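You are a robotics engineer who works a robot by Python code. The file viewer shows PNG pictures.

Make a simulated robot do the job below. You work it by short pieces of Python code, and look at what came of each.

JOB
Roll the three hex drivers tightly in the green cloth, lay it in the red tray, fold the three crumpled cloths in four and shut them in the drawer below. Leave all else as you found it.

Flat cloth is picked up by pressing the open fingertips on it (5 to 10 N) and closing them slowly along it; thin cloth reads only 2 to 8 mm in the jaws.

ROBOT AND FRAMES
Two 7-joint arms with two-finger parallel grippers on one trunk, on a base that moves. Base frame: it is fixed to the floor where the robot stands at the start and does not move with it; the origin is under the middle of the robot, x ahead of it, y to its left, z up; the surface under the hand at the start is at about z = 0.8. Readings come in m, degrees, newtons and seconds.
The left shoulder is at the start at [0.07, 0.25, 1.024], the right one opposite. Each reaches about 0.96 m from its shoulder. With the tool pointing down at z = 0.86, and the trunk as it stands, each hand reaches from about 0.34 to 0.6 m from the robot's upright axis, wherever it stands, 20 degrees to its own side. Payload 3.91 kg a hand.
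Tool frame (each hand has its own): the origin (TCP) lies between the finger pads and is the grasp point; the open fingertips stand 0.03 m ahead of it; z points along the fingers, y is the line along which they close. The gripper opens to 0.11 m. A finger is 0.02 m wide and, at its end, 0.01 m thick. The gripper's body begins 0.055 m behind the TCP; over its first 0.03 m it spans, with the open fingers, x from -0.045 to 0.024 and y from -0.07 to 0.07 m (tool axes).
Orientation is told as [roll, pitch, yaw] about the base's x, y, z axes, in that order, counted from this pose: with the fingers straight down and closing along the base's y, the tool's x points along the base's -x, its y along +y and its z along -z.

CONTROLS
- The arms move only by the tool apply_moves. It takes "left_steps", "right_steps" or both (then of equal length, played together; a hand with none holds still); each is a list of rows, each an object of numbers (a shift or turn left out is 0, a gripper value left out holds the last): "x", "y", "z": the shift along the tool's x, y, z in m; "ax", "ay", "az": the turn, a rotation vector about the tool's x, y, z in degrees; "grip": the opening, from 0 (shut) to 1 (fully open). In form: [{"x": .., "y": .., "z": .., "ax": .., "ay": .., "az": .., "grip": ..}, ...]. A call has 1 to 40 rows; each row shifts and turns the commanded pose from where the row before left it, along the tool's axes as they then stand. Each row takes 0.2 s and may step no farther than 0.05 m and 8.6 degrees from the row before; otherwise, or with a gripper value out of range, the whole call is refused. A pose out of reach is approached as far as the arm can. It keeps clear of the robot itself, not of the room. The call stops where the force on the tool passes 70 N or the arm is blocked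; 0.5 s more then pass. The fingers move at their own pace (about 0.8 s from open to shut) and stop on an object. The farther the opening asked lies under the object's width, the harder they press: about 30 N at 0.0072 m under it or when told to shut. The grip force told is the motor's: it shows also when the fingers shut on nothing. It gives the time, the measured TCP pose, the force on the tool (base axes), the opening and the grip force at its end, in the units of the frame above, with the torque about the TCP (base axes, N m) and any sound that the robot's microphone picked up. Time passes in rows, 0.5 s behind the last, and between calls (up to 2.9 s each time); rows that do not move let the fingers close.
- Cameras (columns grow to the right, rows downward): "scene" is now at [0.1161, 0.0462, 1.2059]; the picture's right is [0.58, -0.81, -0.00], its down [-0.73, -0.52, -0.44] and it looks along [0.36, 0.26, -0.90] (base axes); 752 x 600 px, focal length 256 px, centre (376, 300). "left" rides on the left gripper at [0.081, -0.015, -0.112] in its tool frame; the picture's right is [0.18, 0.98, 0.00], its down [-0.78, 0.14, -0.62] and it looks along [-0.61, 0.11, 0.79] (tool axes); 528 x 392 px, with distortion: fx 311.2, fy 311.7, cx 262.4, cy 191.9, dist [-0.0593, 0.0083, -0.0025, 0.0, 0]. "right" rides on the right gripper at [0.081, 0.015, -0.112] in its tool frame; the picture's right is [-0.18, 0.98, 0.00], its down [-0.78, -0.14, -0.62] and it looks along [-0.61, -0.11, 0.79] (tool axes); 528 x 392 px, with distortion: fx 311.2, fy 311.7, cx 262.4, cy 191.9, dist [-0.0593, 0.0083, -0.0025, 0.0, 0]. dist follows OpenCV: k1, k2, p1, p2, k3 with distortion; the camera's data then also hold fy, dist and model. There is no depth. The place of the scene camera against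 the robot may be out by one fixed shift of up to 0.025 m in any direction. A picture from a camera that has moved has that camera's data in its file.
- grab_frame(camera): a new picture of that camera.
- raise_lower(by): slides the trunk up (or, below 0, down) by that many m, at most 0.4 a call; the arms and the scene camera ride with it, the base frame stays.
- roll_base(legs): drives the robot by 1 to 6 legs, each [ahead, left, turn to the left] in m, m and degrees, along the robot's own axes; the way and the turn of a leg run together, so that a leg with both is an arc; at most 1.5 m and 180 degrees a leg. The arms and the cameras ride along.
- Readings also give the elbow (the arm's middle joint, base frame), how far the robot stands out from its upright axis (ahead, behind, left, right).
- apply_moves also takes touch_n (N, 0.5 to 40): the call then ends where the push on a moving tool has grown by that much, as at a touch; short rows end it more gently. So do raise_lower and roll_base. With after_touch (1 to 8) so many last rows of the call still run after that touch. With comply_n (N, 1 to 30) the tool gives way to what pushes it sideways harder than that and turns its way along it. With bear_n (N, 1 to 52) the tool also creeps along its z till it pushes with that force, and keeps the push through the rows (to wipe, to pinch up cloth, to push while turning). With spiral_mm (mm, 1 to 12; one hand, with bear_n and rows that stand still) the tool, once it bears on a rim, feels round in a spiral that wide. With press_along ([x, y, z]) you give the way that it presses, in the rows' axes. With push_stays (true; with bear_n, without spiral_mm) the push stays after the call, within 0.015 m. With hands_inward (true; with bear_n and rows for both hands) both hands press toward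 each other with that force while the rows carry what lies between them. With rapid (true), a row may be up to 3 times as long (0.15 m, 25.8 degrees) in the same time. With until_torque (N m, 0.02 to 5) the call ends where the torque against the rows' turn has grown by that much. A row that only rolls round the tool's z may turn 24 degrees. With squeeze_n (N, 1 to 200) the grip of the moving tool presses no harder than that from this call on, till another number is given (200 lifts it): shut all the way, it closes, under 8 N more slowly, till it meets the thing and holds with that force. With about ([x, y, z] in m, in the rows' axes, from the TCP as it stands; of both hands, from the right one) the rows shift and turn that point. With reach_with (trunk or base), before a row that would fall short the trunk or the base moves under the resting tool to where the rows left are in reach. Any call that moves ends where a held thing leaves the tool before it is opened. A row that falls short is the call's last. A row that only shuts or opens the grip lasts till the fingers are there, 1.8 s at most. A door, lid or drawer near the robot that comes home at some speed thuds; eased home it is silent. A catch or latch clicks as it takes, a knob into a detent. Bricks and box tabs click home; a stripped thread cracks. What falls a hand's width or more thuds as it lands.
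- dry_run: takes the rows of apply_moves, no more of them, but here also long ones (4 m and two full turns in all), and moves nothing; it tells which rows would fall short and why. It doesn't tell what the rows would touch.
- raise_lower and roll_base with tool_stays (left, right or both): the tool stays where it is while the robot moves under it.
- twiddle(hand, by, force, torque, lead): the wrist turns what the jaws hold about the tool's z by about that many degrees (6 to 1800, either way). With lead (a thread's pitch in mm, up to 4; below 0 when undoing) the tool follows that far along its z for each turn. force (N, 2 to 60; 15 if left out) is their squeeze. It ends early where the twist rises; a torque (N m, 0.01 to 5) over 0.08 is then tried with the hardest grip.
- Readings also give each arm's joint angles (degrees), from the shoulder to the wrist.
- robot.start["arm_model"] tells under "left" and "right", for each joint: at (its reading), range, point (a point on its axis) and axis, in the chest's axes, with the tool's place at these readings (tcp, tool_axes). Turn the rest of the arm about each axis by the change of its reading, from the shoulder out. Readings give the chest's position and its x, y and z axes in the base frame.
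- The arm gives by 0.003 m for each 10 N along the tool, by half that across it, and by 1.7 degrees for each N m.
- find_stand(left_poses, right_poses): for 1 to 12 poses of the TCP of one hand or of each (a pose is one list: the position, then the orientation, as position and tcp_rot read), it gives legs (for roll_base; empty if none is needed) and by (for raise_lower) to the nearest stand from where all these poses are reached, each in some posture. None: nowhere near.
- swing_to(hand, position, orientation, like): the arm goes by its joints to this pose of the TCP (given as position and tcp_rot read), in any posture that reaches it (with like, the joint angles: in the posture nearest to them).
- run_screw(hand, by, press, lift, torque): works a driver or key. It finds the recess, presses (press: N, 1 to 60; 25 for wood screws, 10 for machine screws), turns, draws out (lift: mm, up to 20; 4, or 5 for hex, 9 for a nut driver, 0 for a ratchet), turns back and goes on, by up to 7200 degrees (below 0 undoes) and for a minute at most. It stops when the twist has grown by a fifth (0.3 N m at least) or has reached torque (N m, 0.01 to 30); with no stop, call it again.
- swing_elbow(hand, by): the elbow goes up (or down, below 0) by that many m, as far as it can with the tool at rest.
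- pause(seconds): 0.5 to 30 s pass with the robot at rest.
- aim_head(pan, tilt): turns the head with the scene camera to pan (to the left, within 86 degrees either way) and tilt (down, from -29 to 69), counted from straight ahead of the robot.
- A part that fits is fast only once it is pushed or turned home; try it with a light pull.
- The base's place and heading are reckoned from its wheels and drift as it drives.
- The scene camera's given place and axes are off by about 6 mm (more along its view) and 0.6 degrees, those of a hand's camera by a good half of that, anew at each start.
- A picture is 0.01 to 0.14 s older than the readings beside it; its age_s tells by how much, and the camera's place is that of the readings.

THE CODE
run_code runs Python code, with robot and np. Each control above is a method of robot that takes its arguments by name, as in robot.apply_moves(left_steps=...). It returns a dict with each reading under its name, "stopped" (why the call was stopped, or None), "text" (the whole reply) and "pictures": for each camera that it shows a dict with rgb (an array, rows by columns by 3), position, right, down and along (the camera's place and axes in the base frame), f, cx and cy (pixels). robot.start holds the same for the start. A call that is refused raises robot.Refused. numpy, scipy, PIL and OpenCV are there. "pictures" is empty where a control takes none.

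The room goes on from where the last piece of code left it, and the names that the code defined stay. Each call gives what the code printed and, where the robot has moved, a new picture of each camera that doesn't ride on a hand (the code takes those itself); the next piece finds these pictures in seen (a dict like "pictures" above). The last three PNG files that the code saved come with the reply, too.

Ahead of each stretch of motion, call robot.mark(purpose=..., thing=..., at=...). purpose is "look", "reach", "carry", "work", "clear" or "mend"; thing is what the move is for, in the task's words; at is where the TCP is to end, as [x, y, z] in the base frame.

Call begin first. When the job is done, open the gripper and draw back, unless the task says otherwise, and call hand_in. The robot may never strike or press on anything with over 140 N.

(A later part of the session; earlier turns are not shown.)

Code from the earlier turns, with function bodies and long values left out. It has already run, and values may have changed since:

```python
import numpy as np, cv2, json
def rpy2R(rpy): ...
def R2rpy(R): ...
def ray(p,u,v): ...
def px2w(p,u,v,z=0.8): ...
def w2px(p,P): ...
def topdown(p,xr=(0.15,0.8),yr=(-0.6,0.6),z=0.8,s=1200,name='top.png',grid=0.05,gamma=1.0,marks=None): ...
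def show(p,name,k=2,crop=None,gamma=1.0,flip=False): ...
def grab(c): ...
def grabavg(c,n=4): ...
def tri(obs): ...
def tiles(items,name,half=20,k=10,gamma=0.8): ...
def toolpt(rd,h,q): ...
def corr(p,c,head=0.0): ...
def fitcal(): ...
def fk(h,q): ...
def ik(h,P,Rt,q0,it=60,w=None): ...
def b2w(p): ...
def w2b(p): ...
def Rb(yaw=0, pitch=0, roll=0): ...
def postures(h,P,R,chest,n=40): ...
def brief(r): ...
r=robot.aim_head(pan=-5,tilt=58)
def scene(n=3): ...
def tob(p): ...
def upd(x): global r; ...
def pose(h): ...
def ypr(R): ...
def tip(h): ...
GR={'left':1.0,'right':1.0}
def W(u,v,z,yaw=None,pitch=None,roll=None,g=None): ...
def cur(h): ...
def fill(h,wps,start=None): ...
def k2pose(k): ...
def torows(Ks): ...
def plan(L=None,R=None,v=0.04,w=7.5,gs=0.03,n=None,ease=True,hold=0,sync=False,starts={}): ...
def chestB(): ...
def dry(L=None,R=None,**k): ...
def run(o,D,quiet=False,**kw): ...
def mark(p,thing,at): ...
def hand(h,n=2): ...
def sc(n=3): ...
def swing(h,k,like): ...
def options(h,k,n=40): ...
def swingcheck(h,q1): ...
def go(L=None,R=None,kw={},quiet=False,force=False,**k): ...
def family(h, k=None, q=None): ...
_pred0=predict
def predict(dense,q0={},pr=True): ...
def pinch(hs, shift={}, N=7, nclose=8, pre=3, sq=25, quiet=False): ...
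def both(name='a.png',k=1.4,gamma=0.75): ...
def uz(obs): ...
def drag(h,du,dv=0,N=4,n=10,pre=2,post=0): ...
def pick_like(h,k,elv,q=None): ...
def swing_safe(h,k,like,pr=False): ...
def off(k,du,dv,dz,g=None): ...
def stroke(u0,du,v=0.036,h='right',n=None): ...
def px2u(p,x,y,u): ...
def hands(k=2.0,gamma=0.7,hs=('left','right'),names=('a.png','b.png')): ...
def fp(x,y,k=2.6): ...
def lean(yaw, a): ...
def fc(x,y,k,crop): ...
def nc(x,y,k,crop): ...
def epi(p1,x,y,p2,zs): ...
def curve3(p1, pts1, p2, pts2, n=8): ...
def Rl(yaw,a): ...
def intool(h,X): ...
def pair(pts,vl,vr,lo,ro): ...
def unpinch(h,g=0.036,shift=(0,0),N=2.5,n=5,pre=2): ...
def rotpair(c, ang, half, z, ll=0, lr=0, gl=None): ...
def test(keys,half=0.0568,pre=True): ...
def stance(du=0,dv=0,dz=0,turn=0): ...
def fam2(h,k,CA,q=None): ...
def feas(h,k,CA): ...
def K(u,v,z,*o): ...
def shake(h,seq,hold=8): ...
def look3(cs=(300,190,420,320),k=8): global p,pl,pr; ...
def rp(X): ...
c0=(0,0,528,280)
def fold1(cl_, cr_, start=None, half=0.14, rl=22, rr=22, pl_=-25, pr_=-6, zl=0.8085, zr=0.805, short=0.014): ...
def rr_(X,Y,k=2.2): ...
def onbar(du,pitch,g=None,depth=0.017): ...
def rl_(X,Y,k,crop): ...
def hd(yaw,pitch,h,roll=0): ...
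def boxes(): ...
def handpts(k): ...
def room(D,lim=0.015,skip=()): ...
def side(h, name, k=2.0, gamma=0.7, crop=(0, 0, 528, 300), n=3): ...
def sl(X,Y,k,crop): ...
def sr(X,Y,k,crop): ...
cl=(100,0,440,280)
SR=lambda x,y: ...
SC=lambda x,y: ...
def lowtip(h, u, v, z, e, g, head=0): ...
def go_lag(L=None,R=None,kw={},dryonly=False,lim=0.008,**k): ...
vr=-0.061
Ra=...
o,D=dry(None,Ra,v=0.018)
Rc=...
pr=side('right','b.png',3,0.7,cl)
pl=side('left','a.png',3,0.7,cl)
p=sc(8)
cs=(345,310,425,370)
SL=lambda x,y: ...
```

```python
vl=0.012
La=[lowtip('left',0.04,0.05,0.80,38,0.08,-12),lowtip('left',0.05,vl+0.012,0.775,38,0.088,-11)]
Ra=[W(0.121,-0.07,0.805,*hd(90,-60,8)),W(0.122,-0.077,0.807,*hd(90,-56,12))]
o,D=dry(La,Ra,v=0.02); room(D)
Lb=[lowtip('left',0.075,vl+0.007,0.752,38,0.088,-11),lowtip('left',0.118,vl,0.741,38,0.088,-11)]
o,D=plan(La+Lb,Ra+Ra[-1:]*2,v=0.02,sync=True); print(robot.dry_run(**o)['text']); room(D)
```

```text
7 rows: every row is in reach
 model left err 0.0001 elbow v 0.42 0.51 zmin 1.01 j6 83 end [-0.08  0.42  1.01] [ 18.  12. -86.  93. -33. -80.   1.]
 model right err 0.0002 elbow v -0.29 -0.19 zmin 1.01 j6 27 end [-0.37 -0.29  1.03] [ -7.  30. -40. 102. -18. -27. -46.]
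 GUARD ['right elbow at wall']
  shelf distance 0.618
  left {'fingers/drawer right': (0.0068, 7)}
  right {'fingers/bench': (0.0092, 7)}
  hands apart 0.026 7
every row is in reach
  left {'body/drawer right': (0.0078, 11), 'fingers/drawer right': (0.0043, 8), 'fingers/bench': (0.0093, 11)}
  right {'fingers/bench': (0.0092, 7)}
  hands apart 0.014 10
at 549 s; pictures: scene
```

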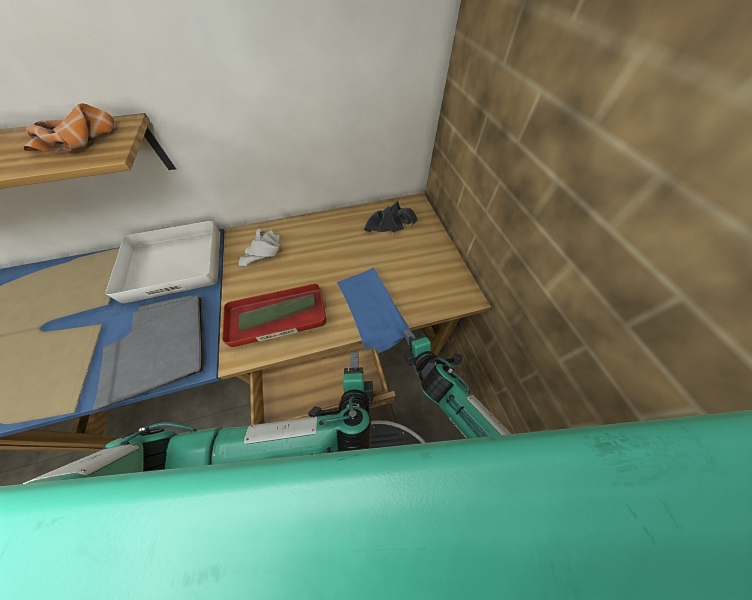

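```python
f=family('right'); C,A=chestB()
for pit,hh in ((-56,12),(-48,8),(-45,5)):
    Ra=[W(0.121,-0.07,0.806,*hd(90,(pit-62)/2,(hh+3)/2)),W(0.121,-0.077,0.809,*hd(90,pit,hh))]
    o,D=plan(La+Lb,Ra+Ra[-1:]*2,v=0.02,sync=True); print(pit,hh,robot.dry_run(**o)['text']); room(D,0.003)
    for q,e in f:
        if -0.2<e[1]<-0.08 and e[0]<-0.3:
            qq=_pred0({'right':D['right']},{'right':q},False)['right']; print('  ',e.round(4),q.round(),'->',(C+A@fk('right',qq)[2][3]).round(2),qq.round())
```

```text
-56 12 every row is in reach
  left {}
  right {}
  hands apart 0.015 10
   [-0.4309 -0.082   1.0062] [-22.  -1. -12.  99.   0. -15. -96.] -> [-0.42 -0.17  1.  ] [-18.  12. -18. 102.  10. -26. -95.]
   [-0.4306 -0.0947  1.0052] [-22.   1. -13.  99.  -6. -16. -88.] -> [-0.41 -0.19  1.01] [-17.  15. -21. 102.   6. -25. -88.]
   [-0.4297 -0.1076  1.0044] [-21.   3. -15.  99. -12. -16. -81.] -> [-0.41 -0.21  1.01] [-16.  18. -24. 102.   1. -25. -80.]
   [-0.4283 -0.1211  1.0038] [-21.   5. -17.  99. -17. -16. -73.] -> [-0.4  -0.23  1.01] [-14.  20. -27. 102.  -3. -25. -73.]
   [-0.426  -0.1356  1.0036] [-20.   7. -19.  99. -23. -17. -65.] -> [-0.39 -0.25  1.02] [-13.  23. -30. 102.  -7. -26. -66.]
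   [-0.4228 -0.1512  1.0037] [-19.   9. -22.  99. -28. -18. -58.] -> [-0.38 -0.26  1.02] [-11.  25. -33. 102. -11. -26. -59.]
   [-0.4182 -0.1685  1.0043] [-18.  12. -24.  99. -33. -20. -50.] -> [-0.38 -0.28  1.03] [-10.  27. -36. 102. -15. -27. -53.]
   [-0.4119 -0.1875  1.0055] [-17.  14. -28.  99. -37. -22. -42.] -> [-0.37 -0.29  1.03] [ -8.  30. -39. 102. -18. -27. -47.]
-48 8 every row is in reach
  left {}
  right {}
  hands apart 0.009 11
   [-0.4309 -0.082   1.0062] [-22.  -1. -12.  99.   0. -15. -96.] -> [-0.41 -0.13  1.  ] [-18.   5. -14. 105.   5. -39. -96.]
   [-0.4306 -0.0947  1.0052] [-22.   1. -13.  99.  -6. -16. -88.] -> [-0.4  -0.15  1.  ] [-17.   9. -17. 105.   2. -38. -89.]
   [-0.4297 -0.1076  1.0044] [-21.   3. -15.  99. -12. -16. -81.] -> [-0.4  -0.18  1.  ] [-15.  13. -21. 105.  -0. -38. -82.]
   [-0.4283 -0.1211  1.0038] [-21.   5. -17.  99. -17. -16. -73.] -> [-0.39 -0.21  1.  ] [-14.  17. -25. 105.  -3. -38. -75.]
   [-0.426  -0.1356  1.0036] [-20.   7. -19.  99. -23. -17. -65.] -> [-0.38 -0.23  1.01] [-12.  20. -29. 105.  -5. -39. -68.]
   [-0.4228 -0.1512  1.0037] [-19.   9. -22.  99. -28. -18. -58.] -> [-0.37 -0.25  1.01] [-10.  23. -33. 105.  -7. -39. -62.]
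   [-0.4182 -0.1685  1.0043] [-18.  12. -24.  99. -33. -20. -50.] -> [-0.36 -0.27  1.02] [ -8.  26. -37. 105.  -9. -40. -56.]
   [-0.4119 -0.1875  1.0055] [-17.  14. -28.  99. -37. -22. -42.] -> [-0.35 -0.29  1.03] [ -5.  29. -40. 105. -10. -40. -51.]
-45 5 every row is in reach
  left {}
  right {}
  hands apart 0.007 11
   [-0.4309 -0.082   1.0062] [-22.  -1. -12.  99.   0. -15. -96.] -> [-0.4 -0.1  1. ] [-18.   1. -11. 105.   1. -43. -96.]
   [-0.4306 -0.0947  1.0052] [-22.   1. -13.  99.  -6. -16. -88.] -> [-0.4  -0.13  1.  ] [-17.   5. -15. 105.  -1. -43. -89.]
   [-0.4297 -0.1076  1.0044] [-21.   3. -15.  99. -12. -16. -81.] -> [-0.4  -0.16  1.  ] [-15.   9. -19. 105.  -2. -43. -82.]
   [-0.4283 -0.1211  1.0038] [-21.   5. -17.  99. -17. -16. -73.] -> [-0.39 -0.19  1.  ] [-14.  13. -23. 105.  -4. -44. -75.]
   [-0.426  -0.1356  1.0036] [-20.   7. -19.  99. -23. -17. -65.] -> [-0.38 -0.21  1.  ] [-12.  17. -27. 105.  -6. -44. -69.]
   [-0.4228 -0.1512  1.0037] [-19.   9. -22.  99. -28. -18. -58.] -> [-0.37 -0.24  1.01] [-10.  21. -31. 105.  -7. -44. -62.]
   [-0.4182 -0.1685  1.0043] [-18.  12. -24.  99. -33. -20. -50.] -> [-0.36 -0.26  1.01] [ -8.  24. -35. 105.  -8. -45. -57.]
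   [-0.4119 -0.1875  1.0055] [-17.  14. -28.  99. -37. -22. -42.] -> [-0.35 -0.28  1.02] [ -5.  26. -39. 105.  -9. -46. -52.]
at 549 s; pictures: scene
```

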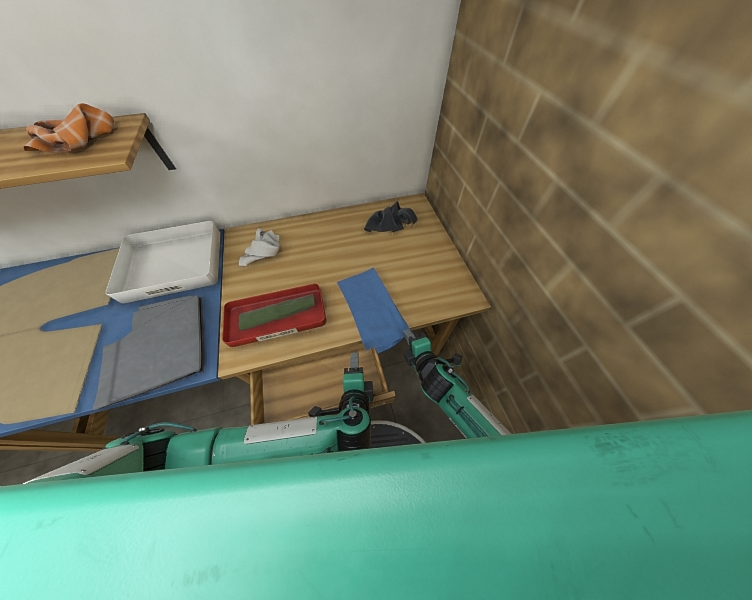

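```python
def swingpath(h,q,n=11,g=None):
    C,A=chestB(); q0=np.array(r[h+'_joint angles']); Ks=[]
    for t in np.linspace(0,1,n):
        P_,R_,pts,_=fk(h,q0+(q-q0)*t); R_=A@R_; Ks.append([*(C+A@P_+0.03*R_[:,2]),*ypr(R_),GR[h]*0.11 if g is None else g])
    return np.array(Ks)
kr=[0.119,-0.077,0.809,*hd(90,-56,12),0]
q,e=pick_like('right',kr,-0.225,[-17,15,-21,102,6,-25,-88]); print(q.round(),e.round(3))
Ks=swingpath('right',q); print(Ks.round(3)); print(cur('right').round(4))
```

```text
[-14.  21. -27. 103.  -3. -25. -73.] [-0.401 -0.232  1.014]
[[  0.118  -0.063   0.804  91.617 -62.203   2.669   0.   ]
 [  0.118  -0.065   0.804  92.046 -61.464   3.121   0.   ]
 [  0.119  -0.068   0.804  92.492 -60.732   3.635   0.   ]
 [  0.119  -0.07    0.804  92.956 -60.009   4.211   0.   ]
 [  0.119  -0.072   0.804  93.44  -59.297   4.849   0.   ]
 [  0.119  -0.073   0.805  93.943 -58.599   5.548   0.   ]
 [  0.119  -0.074   0.805  94.468 -57.918   6.307   0.   ]
 [  0.119  -0.075   0.806  95.013 -57.257   7.126   0.   ]
 [  0.119  -0.076   0.807  95.58  -56.617   8.002   0.   ]
 [  0.119  -0.077   0.808  96.169 -56.001   8.936   0.   ]
 [  0.119  -0.077   0.809  96.778 -55.411   9.926   0.   ]]
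[  0.1196  -0.0615   0.8023  91.6329 -61.9677   2.643    0.    ]
at 549 s; pictures: none, as the robot has not moved
```

```python
mark('work','blue cloth (end of the strip)',kr[:3])
swing_safe('right',kr,q)
mark('reach','blue cloth (open corner of the strip)',[0.115,0.012,0.80])
o,D=dry(La,None,v=0.02); D['right']=np.array([cur('right')]*len(D['left'])); room(D)
go(La,None,v=0.02,hold=1)
cl=(80,0,460,280); pl=side('left','a.png',2.7,0.7,cl); p=sc(6); show(p,'c.png',k=12,crop=cs,gamma=0.75)
```

```text
swing: tip z min 0.804 u 0.12 0.12 v -0.08 -0.06 elbow v -0.23 z 1.01
t=550.5 stop=None base=[-0.2985, 0.1901, -18.6] chest z=1.3839
 left: P[0.0221 0.1189 0.863 ] tip[0.046  0.1138 0.8456] rpy[  54.5    0.6 -102.4] F[ 0.2 -0.6  0.1] op=0.0597 gf=0.2 el[-0.09  0.51  1.03] q[ 15  26 -89 110 -39 -83   2]
 right: P[ 0.0942 -0.082   0.8255] tip[ 0.1184 -0.0768  0.8086] rpy[-55.8   0.  102. ] F[ 0.1 -1.5 -0.7] op=0.0021 gf=30.0 el[-0.4  -0.24  1.02] q[-14  22 -28 103  -6 -26 -69]
  | stops so far: 1
7 rows: every row is in reach
 model left err 0.0001 elbow v 0.42 0.51 zmin 1.01 j6 83 end [-0.08  0.42  1.01] [ 18.  12. -86.  93. -33. -80.   1.]
  shelf distance 0.617
  left {'fingers/drawer right': (0.0068, 7)}
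  right {'fingers/bench': (0.013, 0)}
  hands apart 0.026 7
t=552.6 stop=None base=[-0.2985, 0.1901, -18.6] chest z=1.3838
 left: P[0.0534 0.023  0.8279] tip[0.0766 0.0186 0.8095] rpy[  52.2   -0.2 -100.6] F[-0.  -0.6 -0.1] op=0.0867 gf=0.1 el[-0.08  0.42  1.01] q[ 18  12 -86  93 -34 -81   2]
 right: P[ 0.094  -0.0822  0.8255] tip[ 0.1183 -0.0771  0.8087] rpy[-55.9  -0.1 101.9] F[ 0.1 -1.2 -0.7] op=0.0021 gf=30.1 el[-0.4  -0.24  1.02] q[-14  22 -28 103  -6 -25 -69]
  | left joints allow a turn about the tool's z of: [230.0, -200.0]
  | stops so far: 1
at 553 s; pictures: scene, a.png, c.png
```

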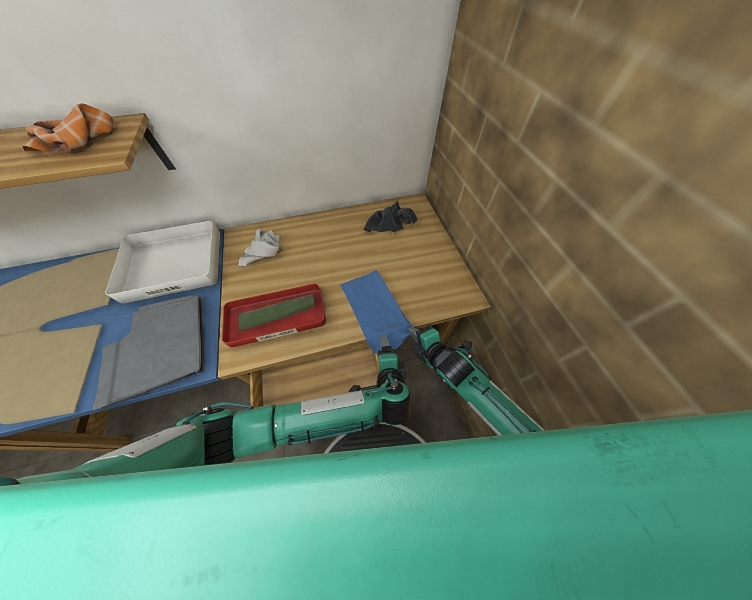

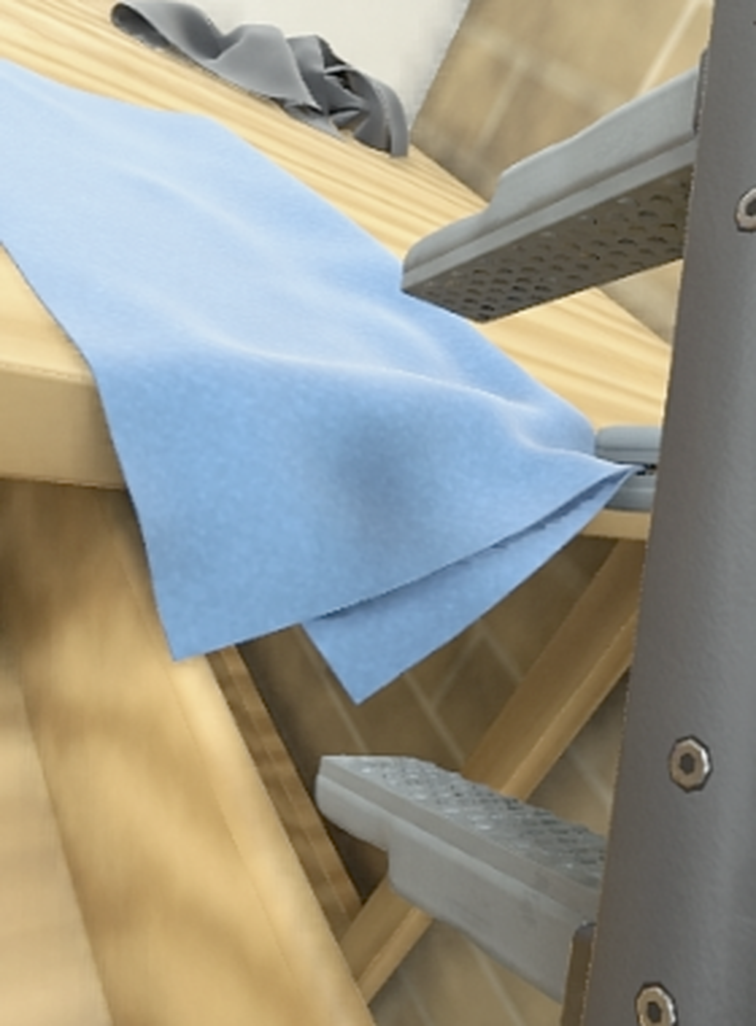

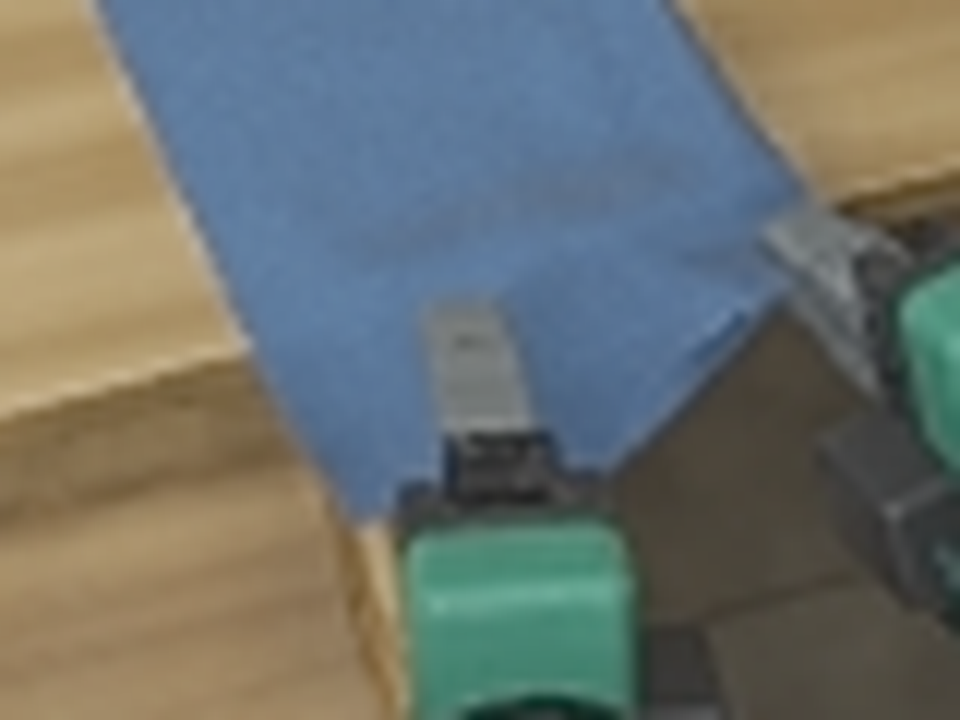

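```python
SL=lambda x,y:(pl,*sl(x,y,2.7,cl))
print('top',tri([SL(175,660),(p,*nc(355,522,12,cs))]))
G=tri([SL(632,470),(p,*nc(790,290,12,cs))]); print('grip',G); G=G[0]
for z in (0.745,0.75,0.755,0.76,0.765,0.77):
    X=px2w(*SL(358,703),z); print(z,X.round(4),np.linalg.norm(X-G).round(4),((w2px(p,X)-cs[:2])*12).round())
print('low hem',curve3(pl,[sl(*a,2.7,cl) for a in [(470,630),(560,553),(620,490)]],p,[nc(*a,12,cs) for a in [(560,512),(610,470),(700,378),(790,290)]],4).round(3))
print('left edge at bench',px2w(*SL(92,368),0.804).round(4),'far corners',px2w(p,341,284,0.803).round(3),px2w(p,377,270,0.81).round(3))
```

```text
top (array([0.08968597, 0.04618649, 0.76479312]), [array([ 1.7, -2.8]), array([0.5, 0.2])])
grip (array([ 0.10037987, -0.07175113,  0.82106914]), [array([-0.,  0.]), array([-0., -0.])])
0.745 [ 0.0894 -0.0104  0.745 ] 0.0983 [560. 496.]
0.75 [ 0.0852 -0.0057  0.75  ] 0.0982 [549. 509.]
0.755 [ 0.081 -0.001  0.755] 0.0987 [538. 521.]
0.76 [0.0768 0.0037 0.76  ] 0.0999 [527. 534.]
0.765 [0.0727 0.0084 0.765 ] 0.1016 [516. 546.]
0.77 [0.0685 0.0131 0.77  ] 0.104 [504. 559.]
low hem [[ 0.139 -0.098  0.723  0.148]
 [ 0.124 -0.089  0.758  0.664]
 [ 0.112 -0.081  0.788  0.925]
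 [ 0.103 -0.074  0.813  0.622]]
left edge at bench [0.1314 0.062  0.804 ] far corners [0.359 0.096 0.803] [ 0.379 -0.043  0.81 ]
at 553 s; pictures: none, as the robot has not moved
```

```python
L=[W(0.055,0.07,0.86,-92,-48,-14,0.06),W(0.09,0.15,0.92,-70,-42,-32,0.045),W(0.13,0.19,0.97,*lean(-62,-62),0.042)]
R=[W(0.125,-0.072,0.83,*hd(90,-55,8)),W(0.17,-0.035,0.95,*hd(85,-46,0)),W(0.22,0.0,1.09,*hd(80,-38,-5))]
o,D=dry(L,R,sync=True,v=0.03); room(D)
```

```text
14 rows: every row is in reach
 model left err 0.0 elbow v 0.42 0.7 zmin 1.01 j6 81 end [-0.08  0.7   1.19] [ 18.  60. -66. 124.   4. -16.  40.]
 model right err 0.0001 elbow v -0.24 -0.05 zmin 0.98 j6 100 end [-0.18 -0.05  1.01] [  14.  -11.  -25.  119.  -17. -100.  -68.]
  shelf distance 0.509
  left {'fingers/drawer right': (0.0072, 0)}
  right {'fingers/bench': (0.0131, 0)}
  hands apart 0.026 0
at 553 s; pictures: scene
```

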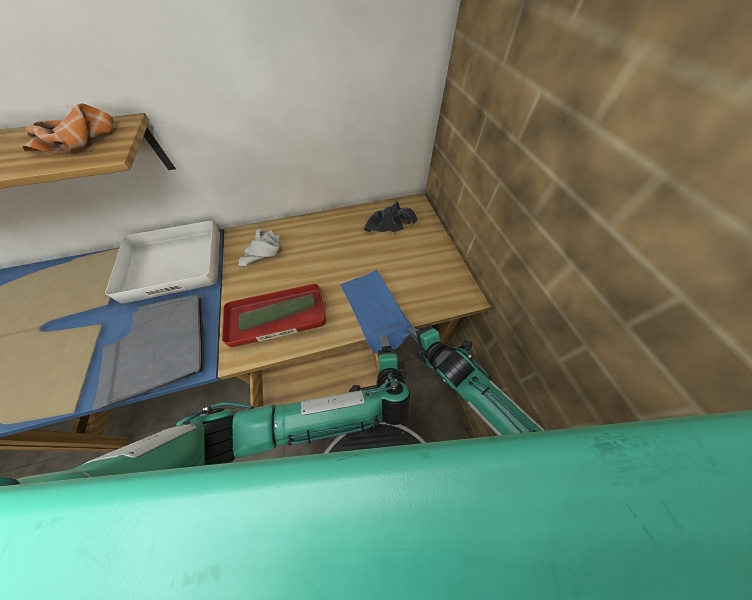

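```python
mark('mend','blue cloth (refold it evenly)',[0.22,0.0,1.09])
go(L,R,sync=True,v=0.03,hold=8)
look3((300,200,430,340),7)
```

```text
t=557.6 stop=None base=[-0.2985, 0.1901, -18.6] chest z=1.3836
 left: P[0.1194 0.2139 0.9846] tip[0.1318 0.1906 0.9704] rpy[ -0.4 -61.8 -61.6] F[-0.4 -0.6  0.1] op=0.0417 gf=0.0 el[-0.08  0.7   1.18] q[ 18  60 -65 124   6 -17  38]
 right: P[0.2021 0.0026 1.1144] tip[0.2205 0.001  1.0907] rpy[-37.5  -6.2  77.1] F[ 0.6 -1.1 -0.7] op=0.0021 gf=29.8 el[-0.17 -0.07  1.01] q[  15   -9  -27  120  -15 -101  -65]
  | left joints allow a turn about the tool's z of: [290.0, -230.0]
  | right joints allow a turn about the tool's z of: [0.0, -230.0]
  | stops so far: 1
at 558 s; pictures: scene, a.png, b.png, c.png
```

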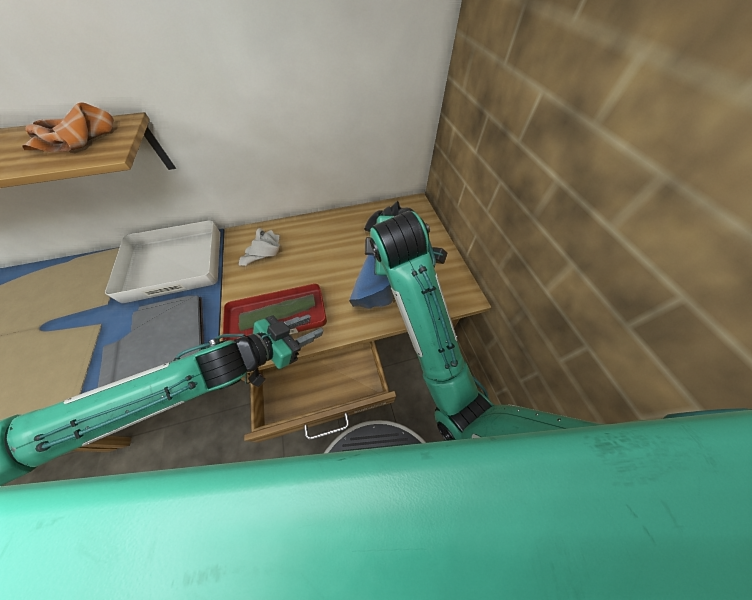

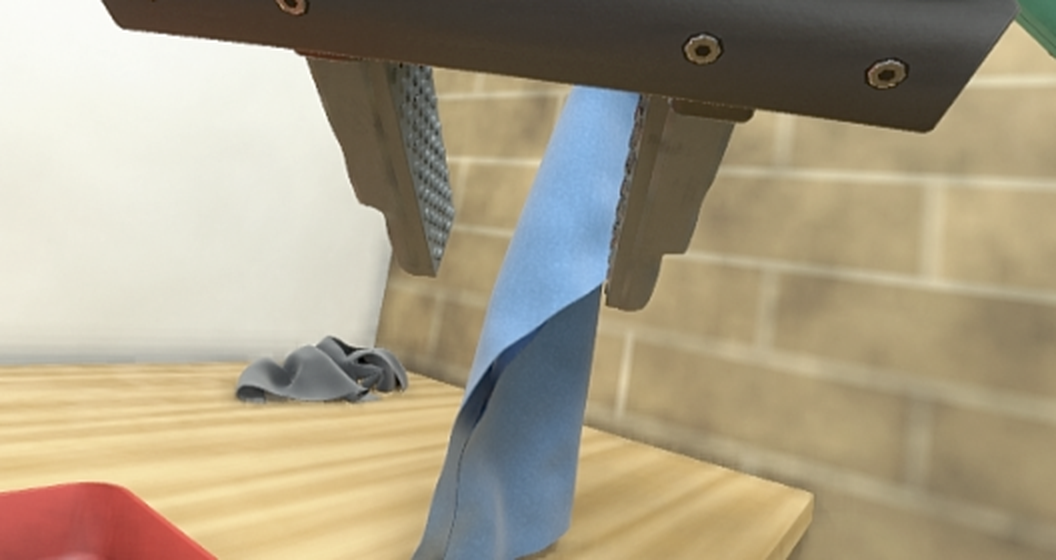

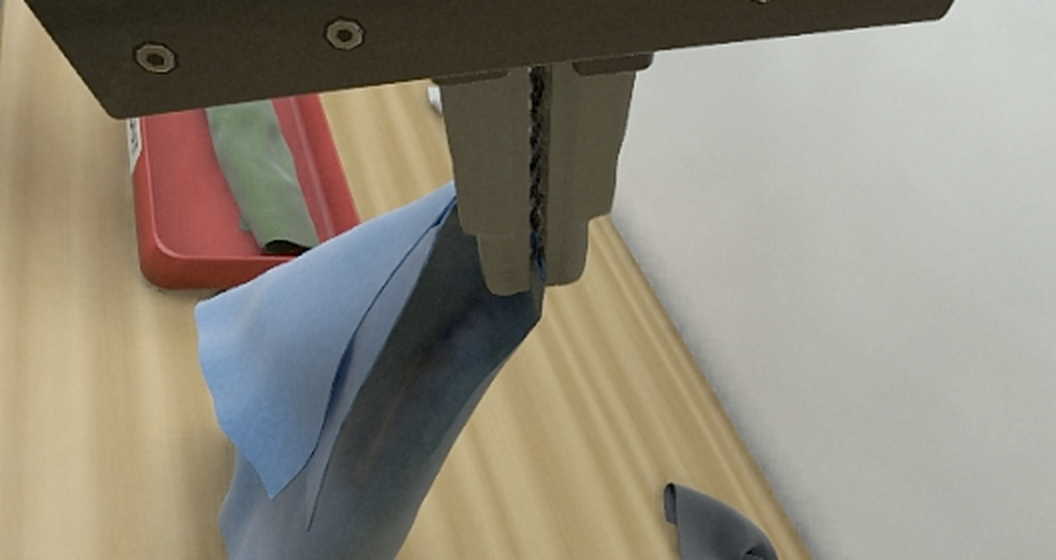

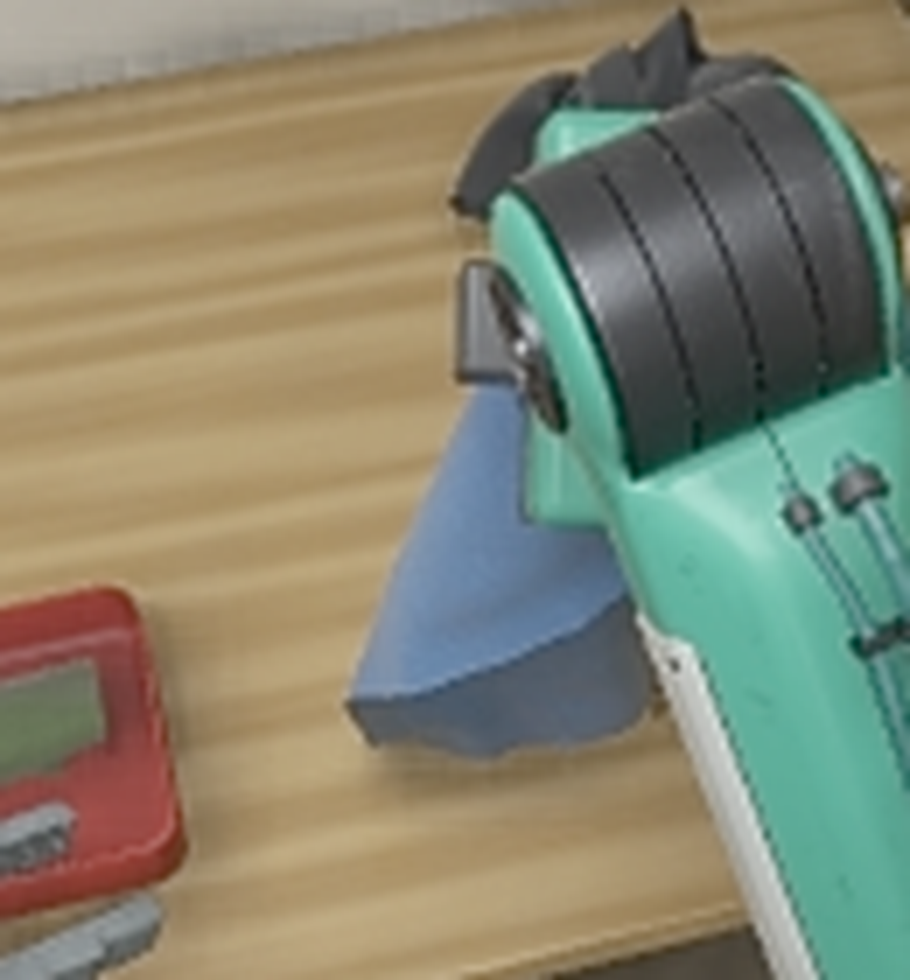

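```python
G=tip('right')
for a in ((272,498),(308,530),(197,305)):
    d=ray(pr,*fc(*a,2,c0)); d/=np.linalg.norm(d); o_=np.array(pr['position'])
    print(a,[(np.round(o_+t*d,3).tolist(),round(float(np.linalg.norm(o_+t*d-G)),3)) for t in (0.18,0.2,0.22,0.24)])
print(curve3(pr,[fc(*a,2,c0) for a in [(197,305),(200,365),(215,410),(245,455),(272,498)]],p,[nc(*a,7,(300,200)) for a in [(350,700),(410,697),(520,650),(630,597)]],6).round(3))
R=[W(0.245,0.01,1.11,20,-34,-3),W(0.26,0.02,1.12,-55,-30,0)]
o,D=dry(None,R); room(D)
```

```text
(272, 498) [([0.17, -0.021, 1.024], 0.087), ([0.178, -0.017, 1.006], 0.097), ([0.185, -0.012, 0.988], 0.109), ([0.193, -0.007, 0.97], 0.124)]
(308, 530) [([0.177, -0.031, 1.024], 0.086), ([0.185, -0.027, 1.006], 0.096), ([0.194, -0.023, 0.989], 0.108), ([0.202, -0.019, 0.971], 0.123)]
(197, 305) [([0.155, 0.025, 1.038], 0.087), ([0.161, 0.035, 1.022], 0.097), ([0.167, 0.045, 1.006], 0.11), ([0.172, 0.055, 0.989], 0.125)]
[[ 0.183  0.074  0.96   0.031]
 [ 0.174  0.045  0.98   0.008]
 [ 0.169  0.021  0.997  0.001]
 [ 0.173  0.01   0.995  0.016]
 [ 0.184  0.003  0.979  0.013]
 [ 0.195 -0.005  0.964  0.013]]
20 rows: every row is in reach
 model right err 0.0002 elbow v -0.06 0.02 zmin 1.01 j6 107 end [-0.11  0.01  1.05] [  23.  -22.  -17.  110.  -19. -107.   56.]
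  right {}
at 558 s; pictures: scene
```

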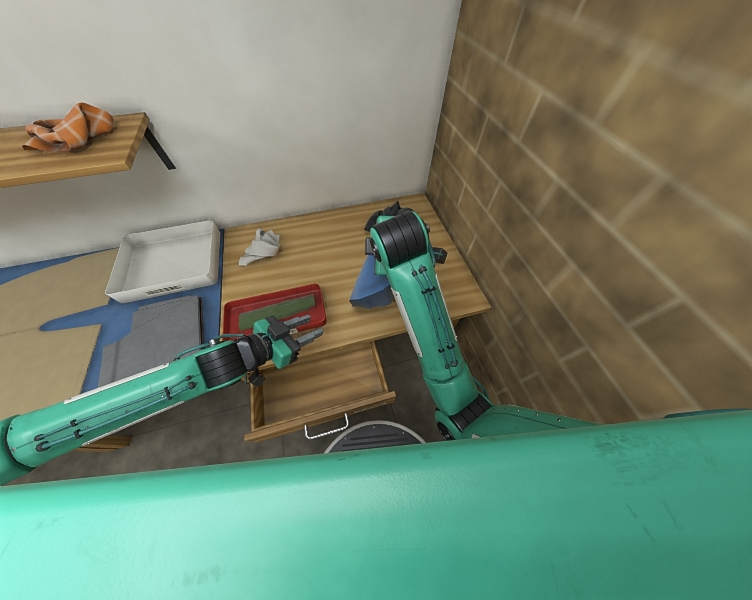

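```python
kr=[0.27,0.0,1.12,-68,-24,0,0]
q,e=pick_like('right',kr,-0.21,[30,0,-40,110,0,-107,80]); print(q.round(),e.round(3))
Ks=swingpath('right',q); print(Ks.round(3)[::2]); room({'left':[cur('left')]*len(Ks),'right':Ks})
swing_safe('right',kr,q); upd(robot.pause(seconds=1.0))
look3((300,200,430,340),7)
```

```text
[  42.    8.  -40.  105.   22. -111.  105.] [-0.035 -0.203  1.098]
[[  0.218   0.001   1.093  76.049 -38.156  -2.881   0.   ]
 [  0.233   0.015   1.099  48.088 -36.714  -0.166   0.   ]
 [  0.245   0.022   1.104  19.925 -34.355   1.422   0.   ]
 [  0.255   0.022   1.108  -8.657 -31.313   1.894   0.   ]
 [  0.263   0.014   1.113 -37.896 -27.805   1.355   0.   ]
 [  0.27   -0.      1.12  -68.    -24.     -0.      0.   ]]
  left {}
  right {}
  hands apart 0.175 0
swing: tip z min 1.093 u 0.22 0.27 v -0.0 0.02 elbow v -0.2 z 1.01
Traceback (most recent call last):
  File "code219", line 4, in <module>
    swing_safe('right',kr,q); upd(robot.pause(seconds=1.0))
    ~~~~~~~~~~^^^^^^^^^^^^^^
  File "code48", line 12, in swing_safe
    return swing(h,k,like)
  File "code9", line 86, in swing
    x=upd(robot.swing_to(hand=h,position=[float(a) for a in b2w(P)],orientation=[float(a) for a in R2rpy(RB@R)],like=[float(a) for a in like])); brief(x); return x
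          ~~~~~~~~~~~~~~^^^^^^^^^^^^^^^^^^^^^^^^^^^^^^^^^^^^^^^^^^^^^^^^^^^^^^^^^^^^^^^^^^^^^^^^^^^^^^^^^^^^^^^^^^^^^^^^^^^^^^^^^^^^^^^^^^^^^^
Refused: it found no way there; nothing moved
at 558 s; pictures: scene
```

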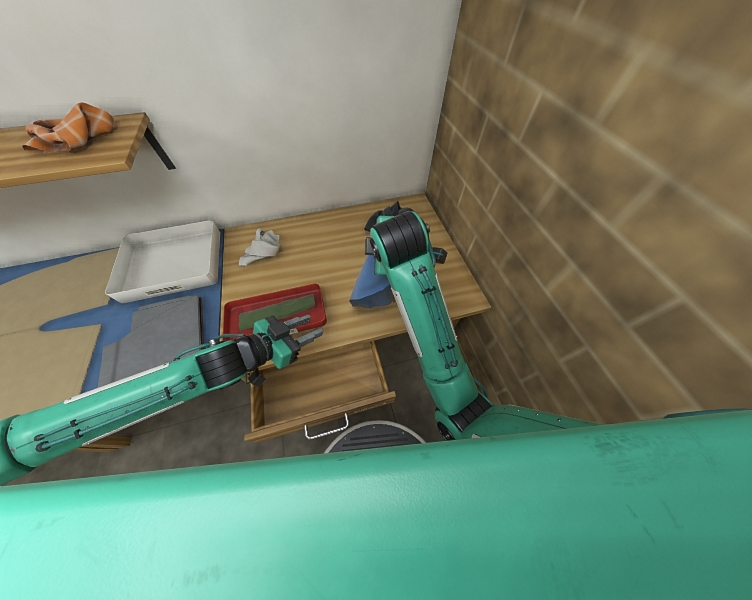

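```python
f=family('right'); print([(e.round(3).tolist(),int(q[5])) for q,e in f if e[2]<1.13])
R=[W(0.25,0.005,1.10,15,-38,0),W(0.27,0.0,1.115,-68,-27,0)]
o,D=plan(None,R)
for q,e in f:
    if -0.26<e[1]<-0.1 and e[2]<1.13:
        print(e.round(3)); _pred0(D,{'right':q})
```

```text
[([-0.196, 0.025, 1.023], -95), ([-0.192, 0.01, 1.019], -96), ([-0.182, -0.028, 1.011], -98), ([-0.171, -0.064, 1.008], -100), ([-0.159, -0.1, 1.01], -101), ([-0.146, -0.135, 1.015], -102), ([-0.132, -0.168, 1.025], -103), ([-0.118, -0.199, 1.038], -103), ([-0.103, -0.227, 1.054], -102), ([-0.089, -0.253, 1.074], -101), ([-0.074, -0.276, 1.096], -100), ([-0.06, -0.296, 1.12], -99)]
[-0.159 -0.1    1.01 ]
 model right err 0.0002 elbow v -0.1 0.02 zmin 1.01 j6 109 end [-0.1   0.01  1.06] [  25.  -22.  -13.  107.  -18. -109.   66.]
[-0.146 -0.135  1.015]
 model right err 0.0002 elbow v -0.14 0.02 zmin 1.01 j6 109 end [-0.1   0.01  1.06] [  25.  -22.  -13.  107.  -18. -109.   66.]
[-0.132 -0.168  1.025]
 model right err 0.0001 elbow v -0.17 0.02 zmin 1.02 j6 109 end [-0.1   0.01  1.06] [  25.  -22.  -13.  107.  -18. -109.   66.]
[-0.118 -0.199  1.038]
 model right err 0.0001 elbow v -0.2 0.01 zmin 1.02 j6 109 end [-0.1   0.01  1.06] [  25.  -22.  -13.  107.  -18. -109.   66.]
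[-0.103 -0.227  1.054]
 model right err 0.0001 elbow v -0.23 0.01 zmin 1.02 j6 109 end [-0.1   0.01  1.06] [  25.  -22.  -13.  107.  -18. -109.   66.]
[-0.089 -0.253  1.074]
 model right err 0.0001 elbow v -0.25 0.01 zmin 1.02 j6 109 end [-0.1   0.01  1.06] [  25.  -22.  -13.  107.  -18. -109.   66.]
at 558 s; pictures: none, as the robot has not moved
```

```python
go(None,R,hold=8)
look3((300,200,430,340),7)
```

```text
t=563.6 stop=None base=[-0.2985, 0.1901, -18.6] chest z=1.3841
 left: P[0.1194 0.2138 0.9847] tip[0.1318 0.1905 0.9705] rpy[ -0.4 -61.8 -61.6] F[ 0.1 -0.4  0. ] op=0.0417 gf=0.1 el[-0.08  0.7   1.18] q[ 18  60 -65 124   6 -17  38]
 right: P[0.256  0.0001 1.1412] tip[ 0.2697 -0.0001  1.1145] rpy[ 25.3 -10.2 -70.3] F[ 0.3 -0.7 -0.6] op=0.0021 gf=30.2 el[-0.09 -0.07  1.05] q[  29  -10  -22  108   -6 -112   79]
  | right joints allow a turn about the tool's z of: [0.0, -320.0]
  | stops so far: 1
at 564 s; pictures: scene, a.png, b.png, c.png
```

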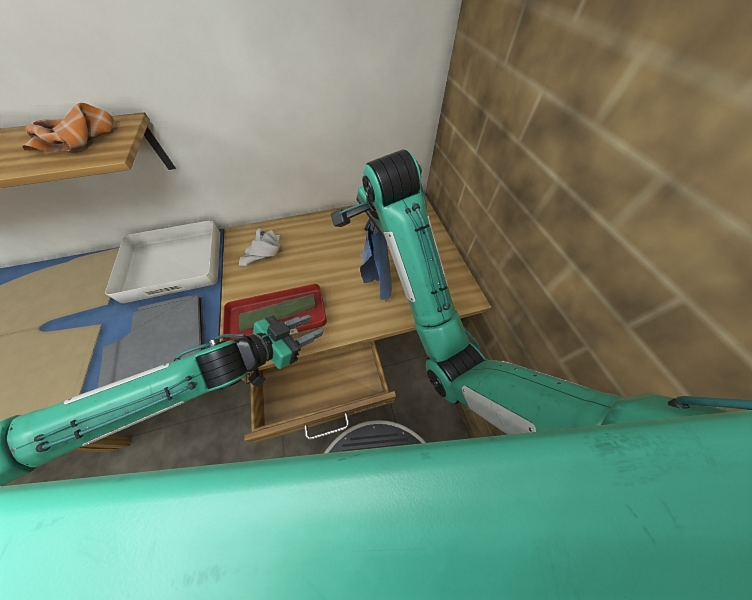

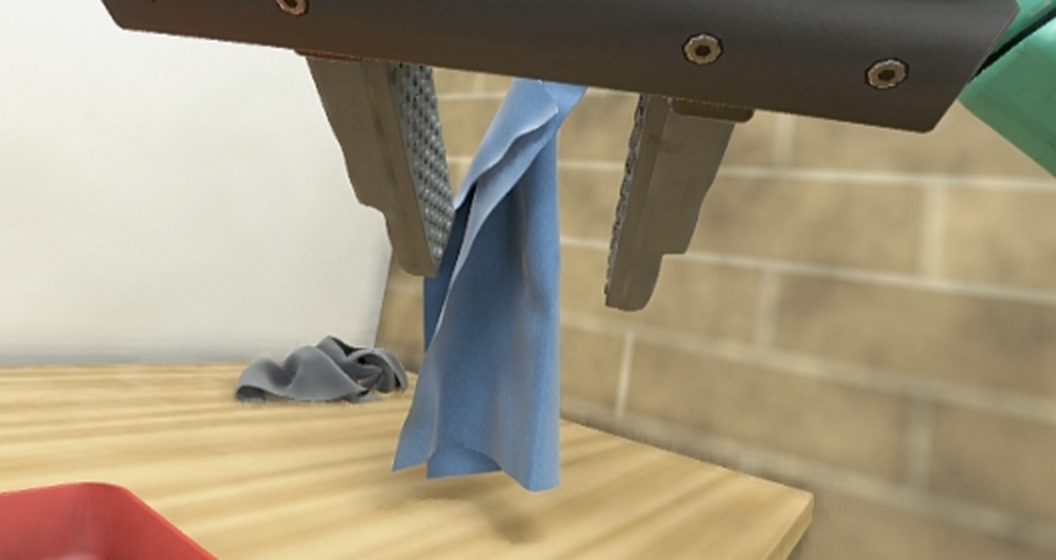

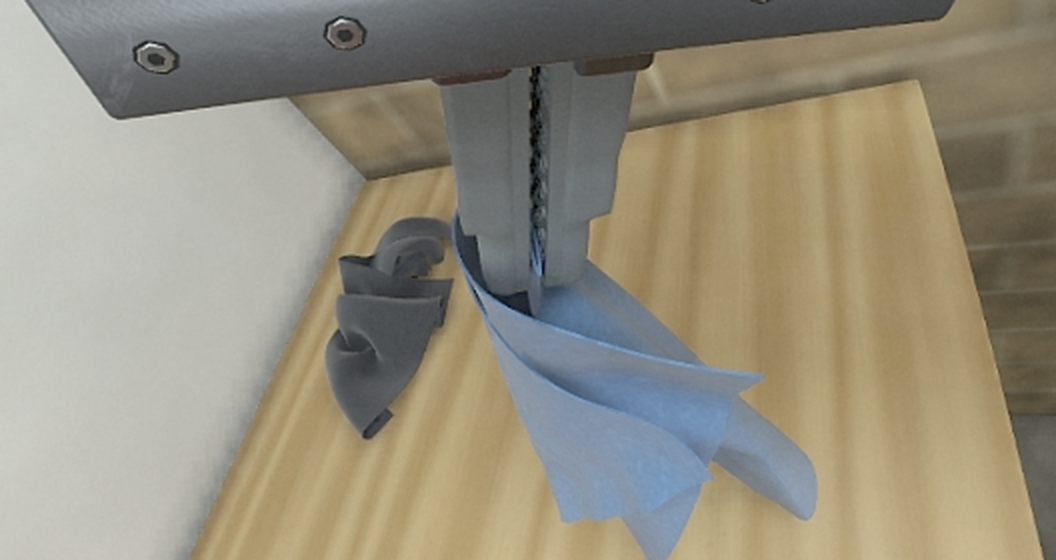

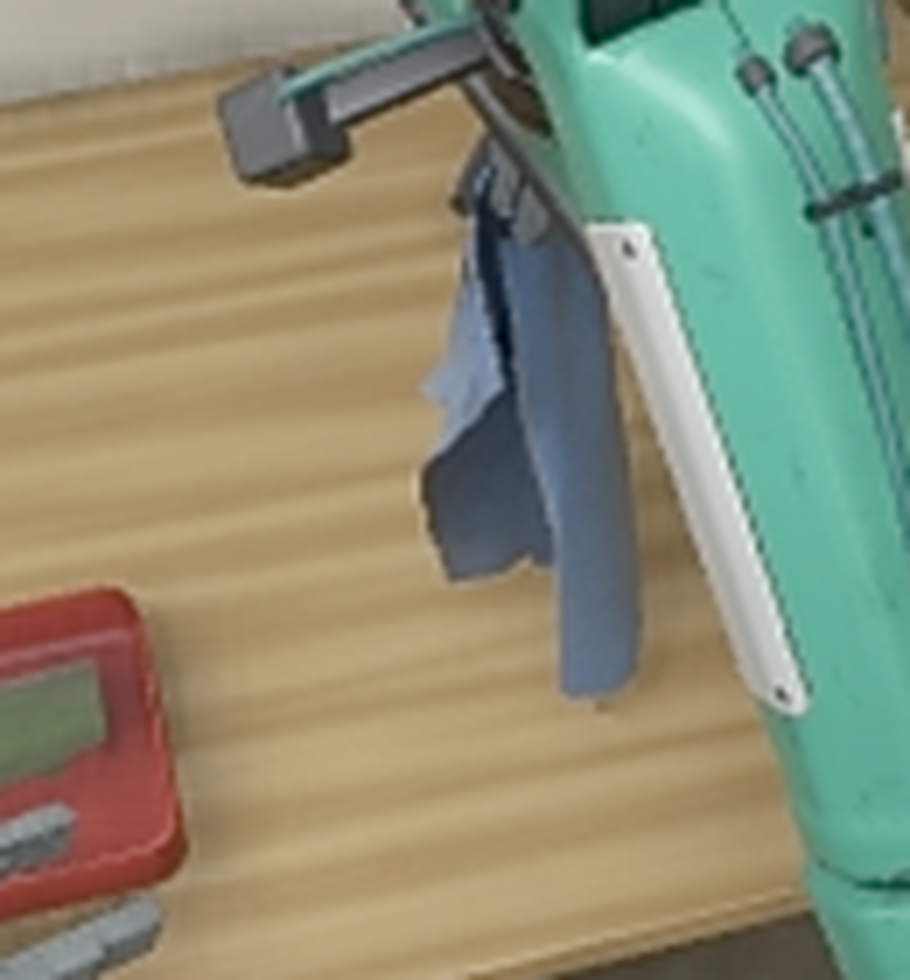

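```python
pl=hand('left',4); pr=hand('right',4); p=sc(8)
cl=(215,140,325,255); cr=(120,0,310,180); cs=(352,220,400,290)
show(pl,'a.png',k=8,gamma=0.9,flip=True,crop=cl); show(pr,'b.png',k=5.5,gamma=0.8,flip=True,crop=cr); show(p,'c.png',k=14,crop=cs,gamma=0.8)
for a in ((764,377),(710,480),(565,522)):
    d=ray(pr,*fc(*a,2,c0)); d/=np.linalg.norm(d); o_=np.array(pr['position'])
    for t in (0.18,0.21,0.24):
        X=o_+t*d; print(a,X.round(3),np.linalg.norm(X-tip('right')).round(3),((np.array(cl[2:])-w2px(pl,X))*8).round(),((w2px(p,X)-cs[:2])*14).round())
```

```text
(764, 377) [0.219 0.013 1.069] 0.07 [761. 255.] [319. 540.]
(764, 377) [0.224 0.001 1.042] 0.086 [741. 449.] [373. 606.]
(764, 377) [ 0.229 -0.011  1.015] 0.108 [722. 636.] [423. 666.]
(710, 480) [0.233 0.038 1.064] 0.073 [587. 239.] [160. 530.]
(710, 480) [0.241 0.03  1.036] 0.09 [540. 440.] [195. 593.]
(710, 480) [0.248 0.023 1.007] 0.112 [495. 634.] [227. 651.]
(565, 522) [0.267 0.053 1.073] 0.068 [347. 151.] [ 26. 374.]
(565, 522) [0.28  0.049 1.046] 0.084 [267. 333.] [ 45. 418.]
(565, 522) [0.293 0.044 1.02 ] 0.107 [190. 509.] [ 63. 459.]
at 564 s; pictures: a.png, b.png, c.png
```

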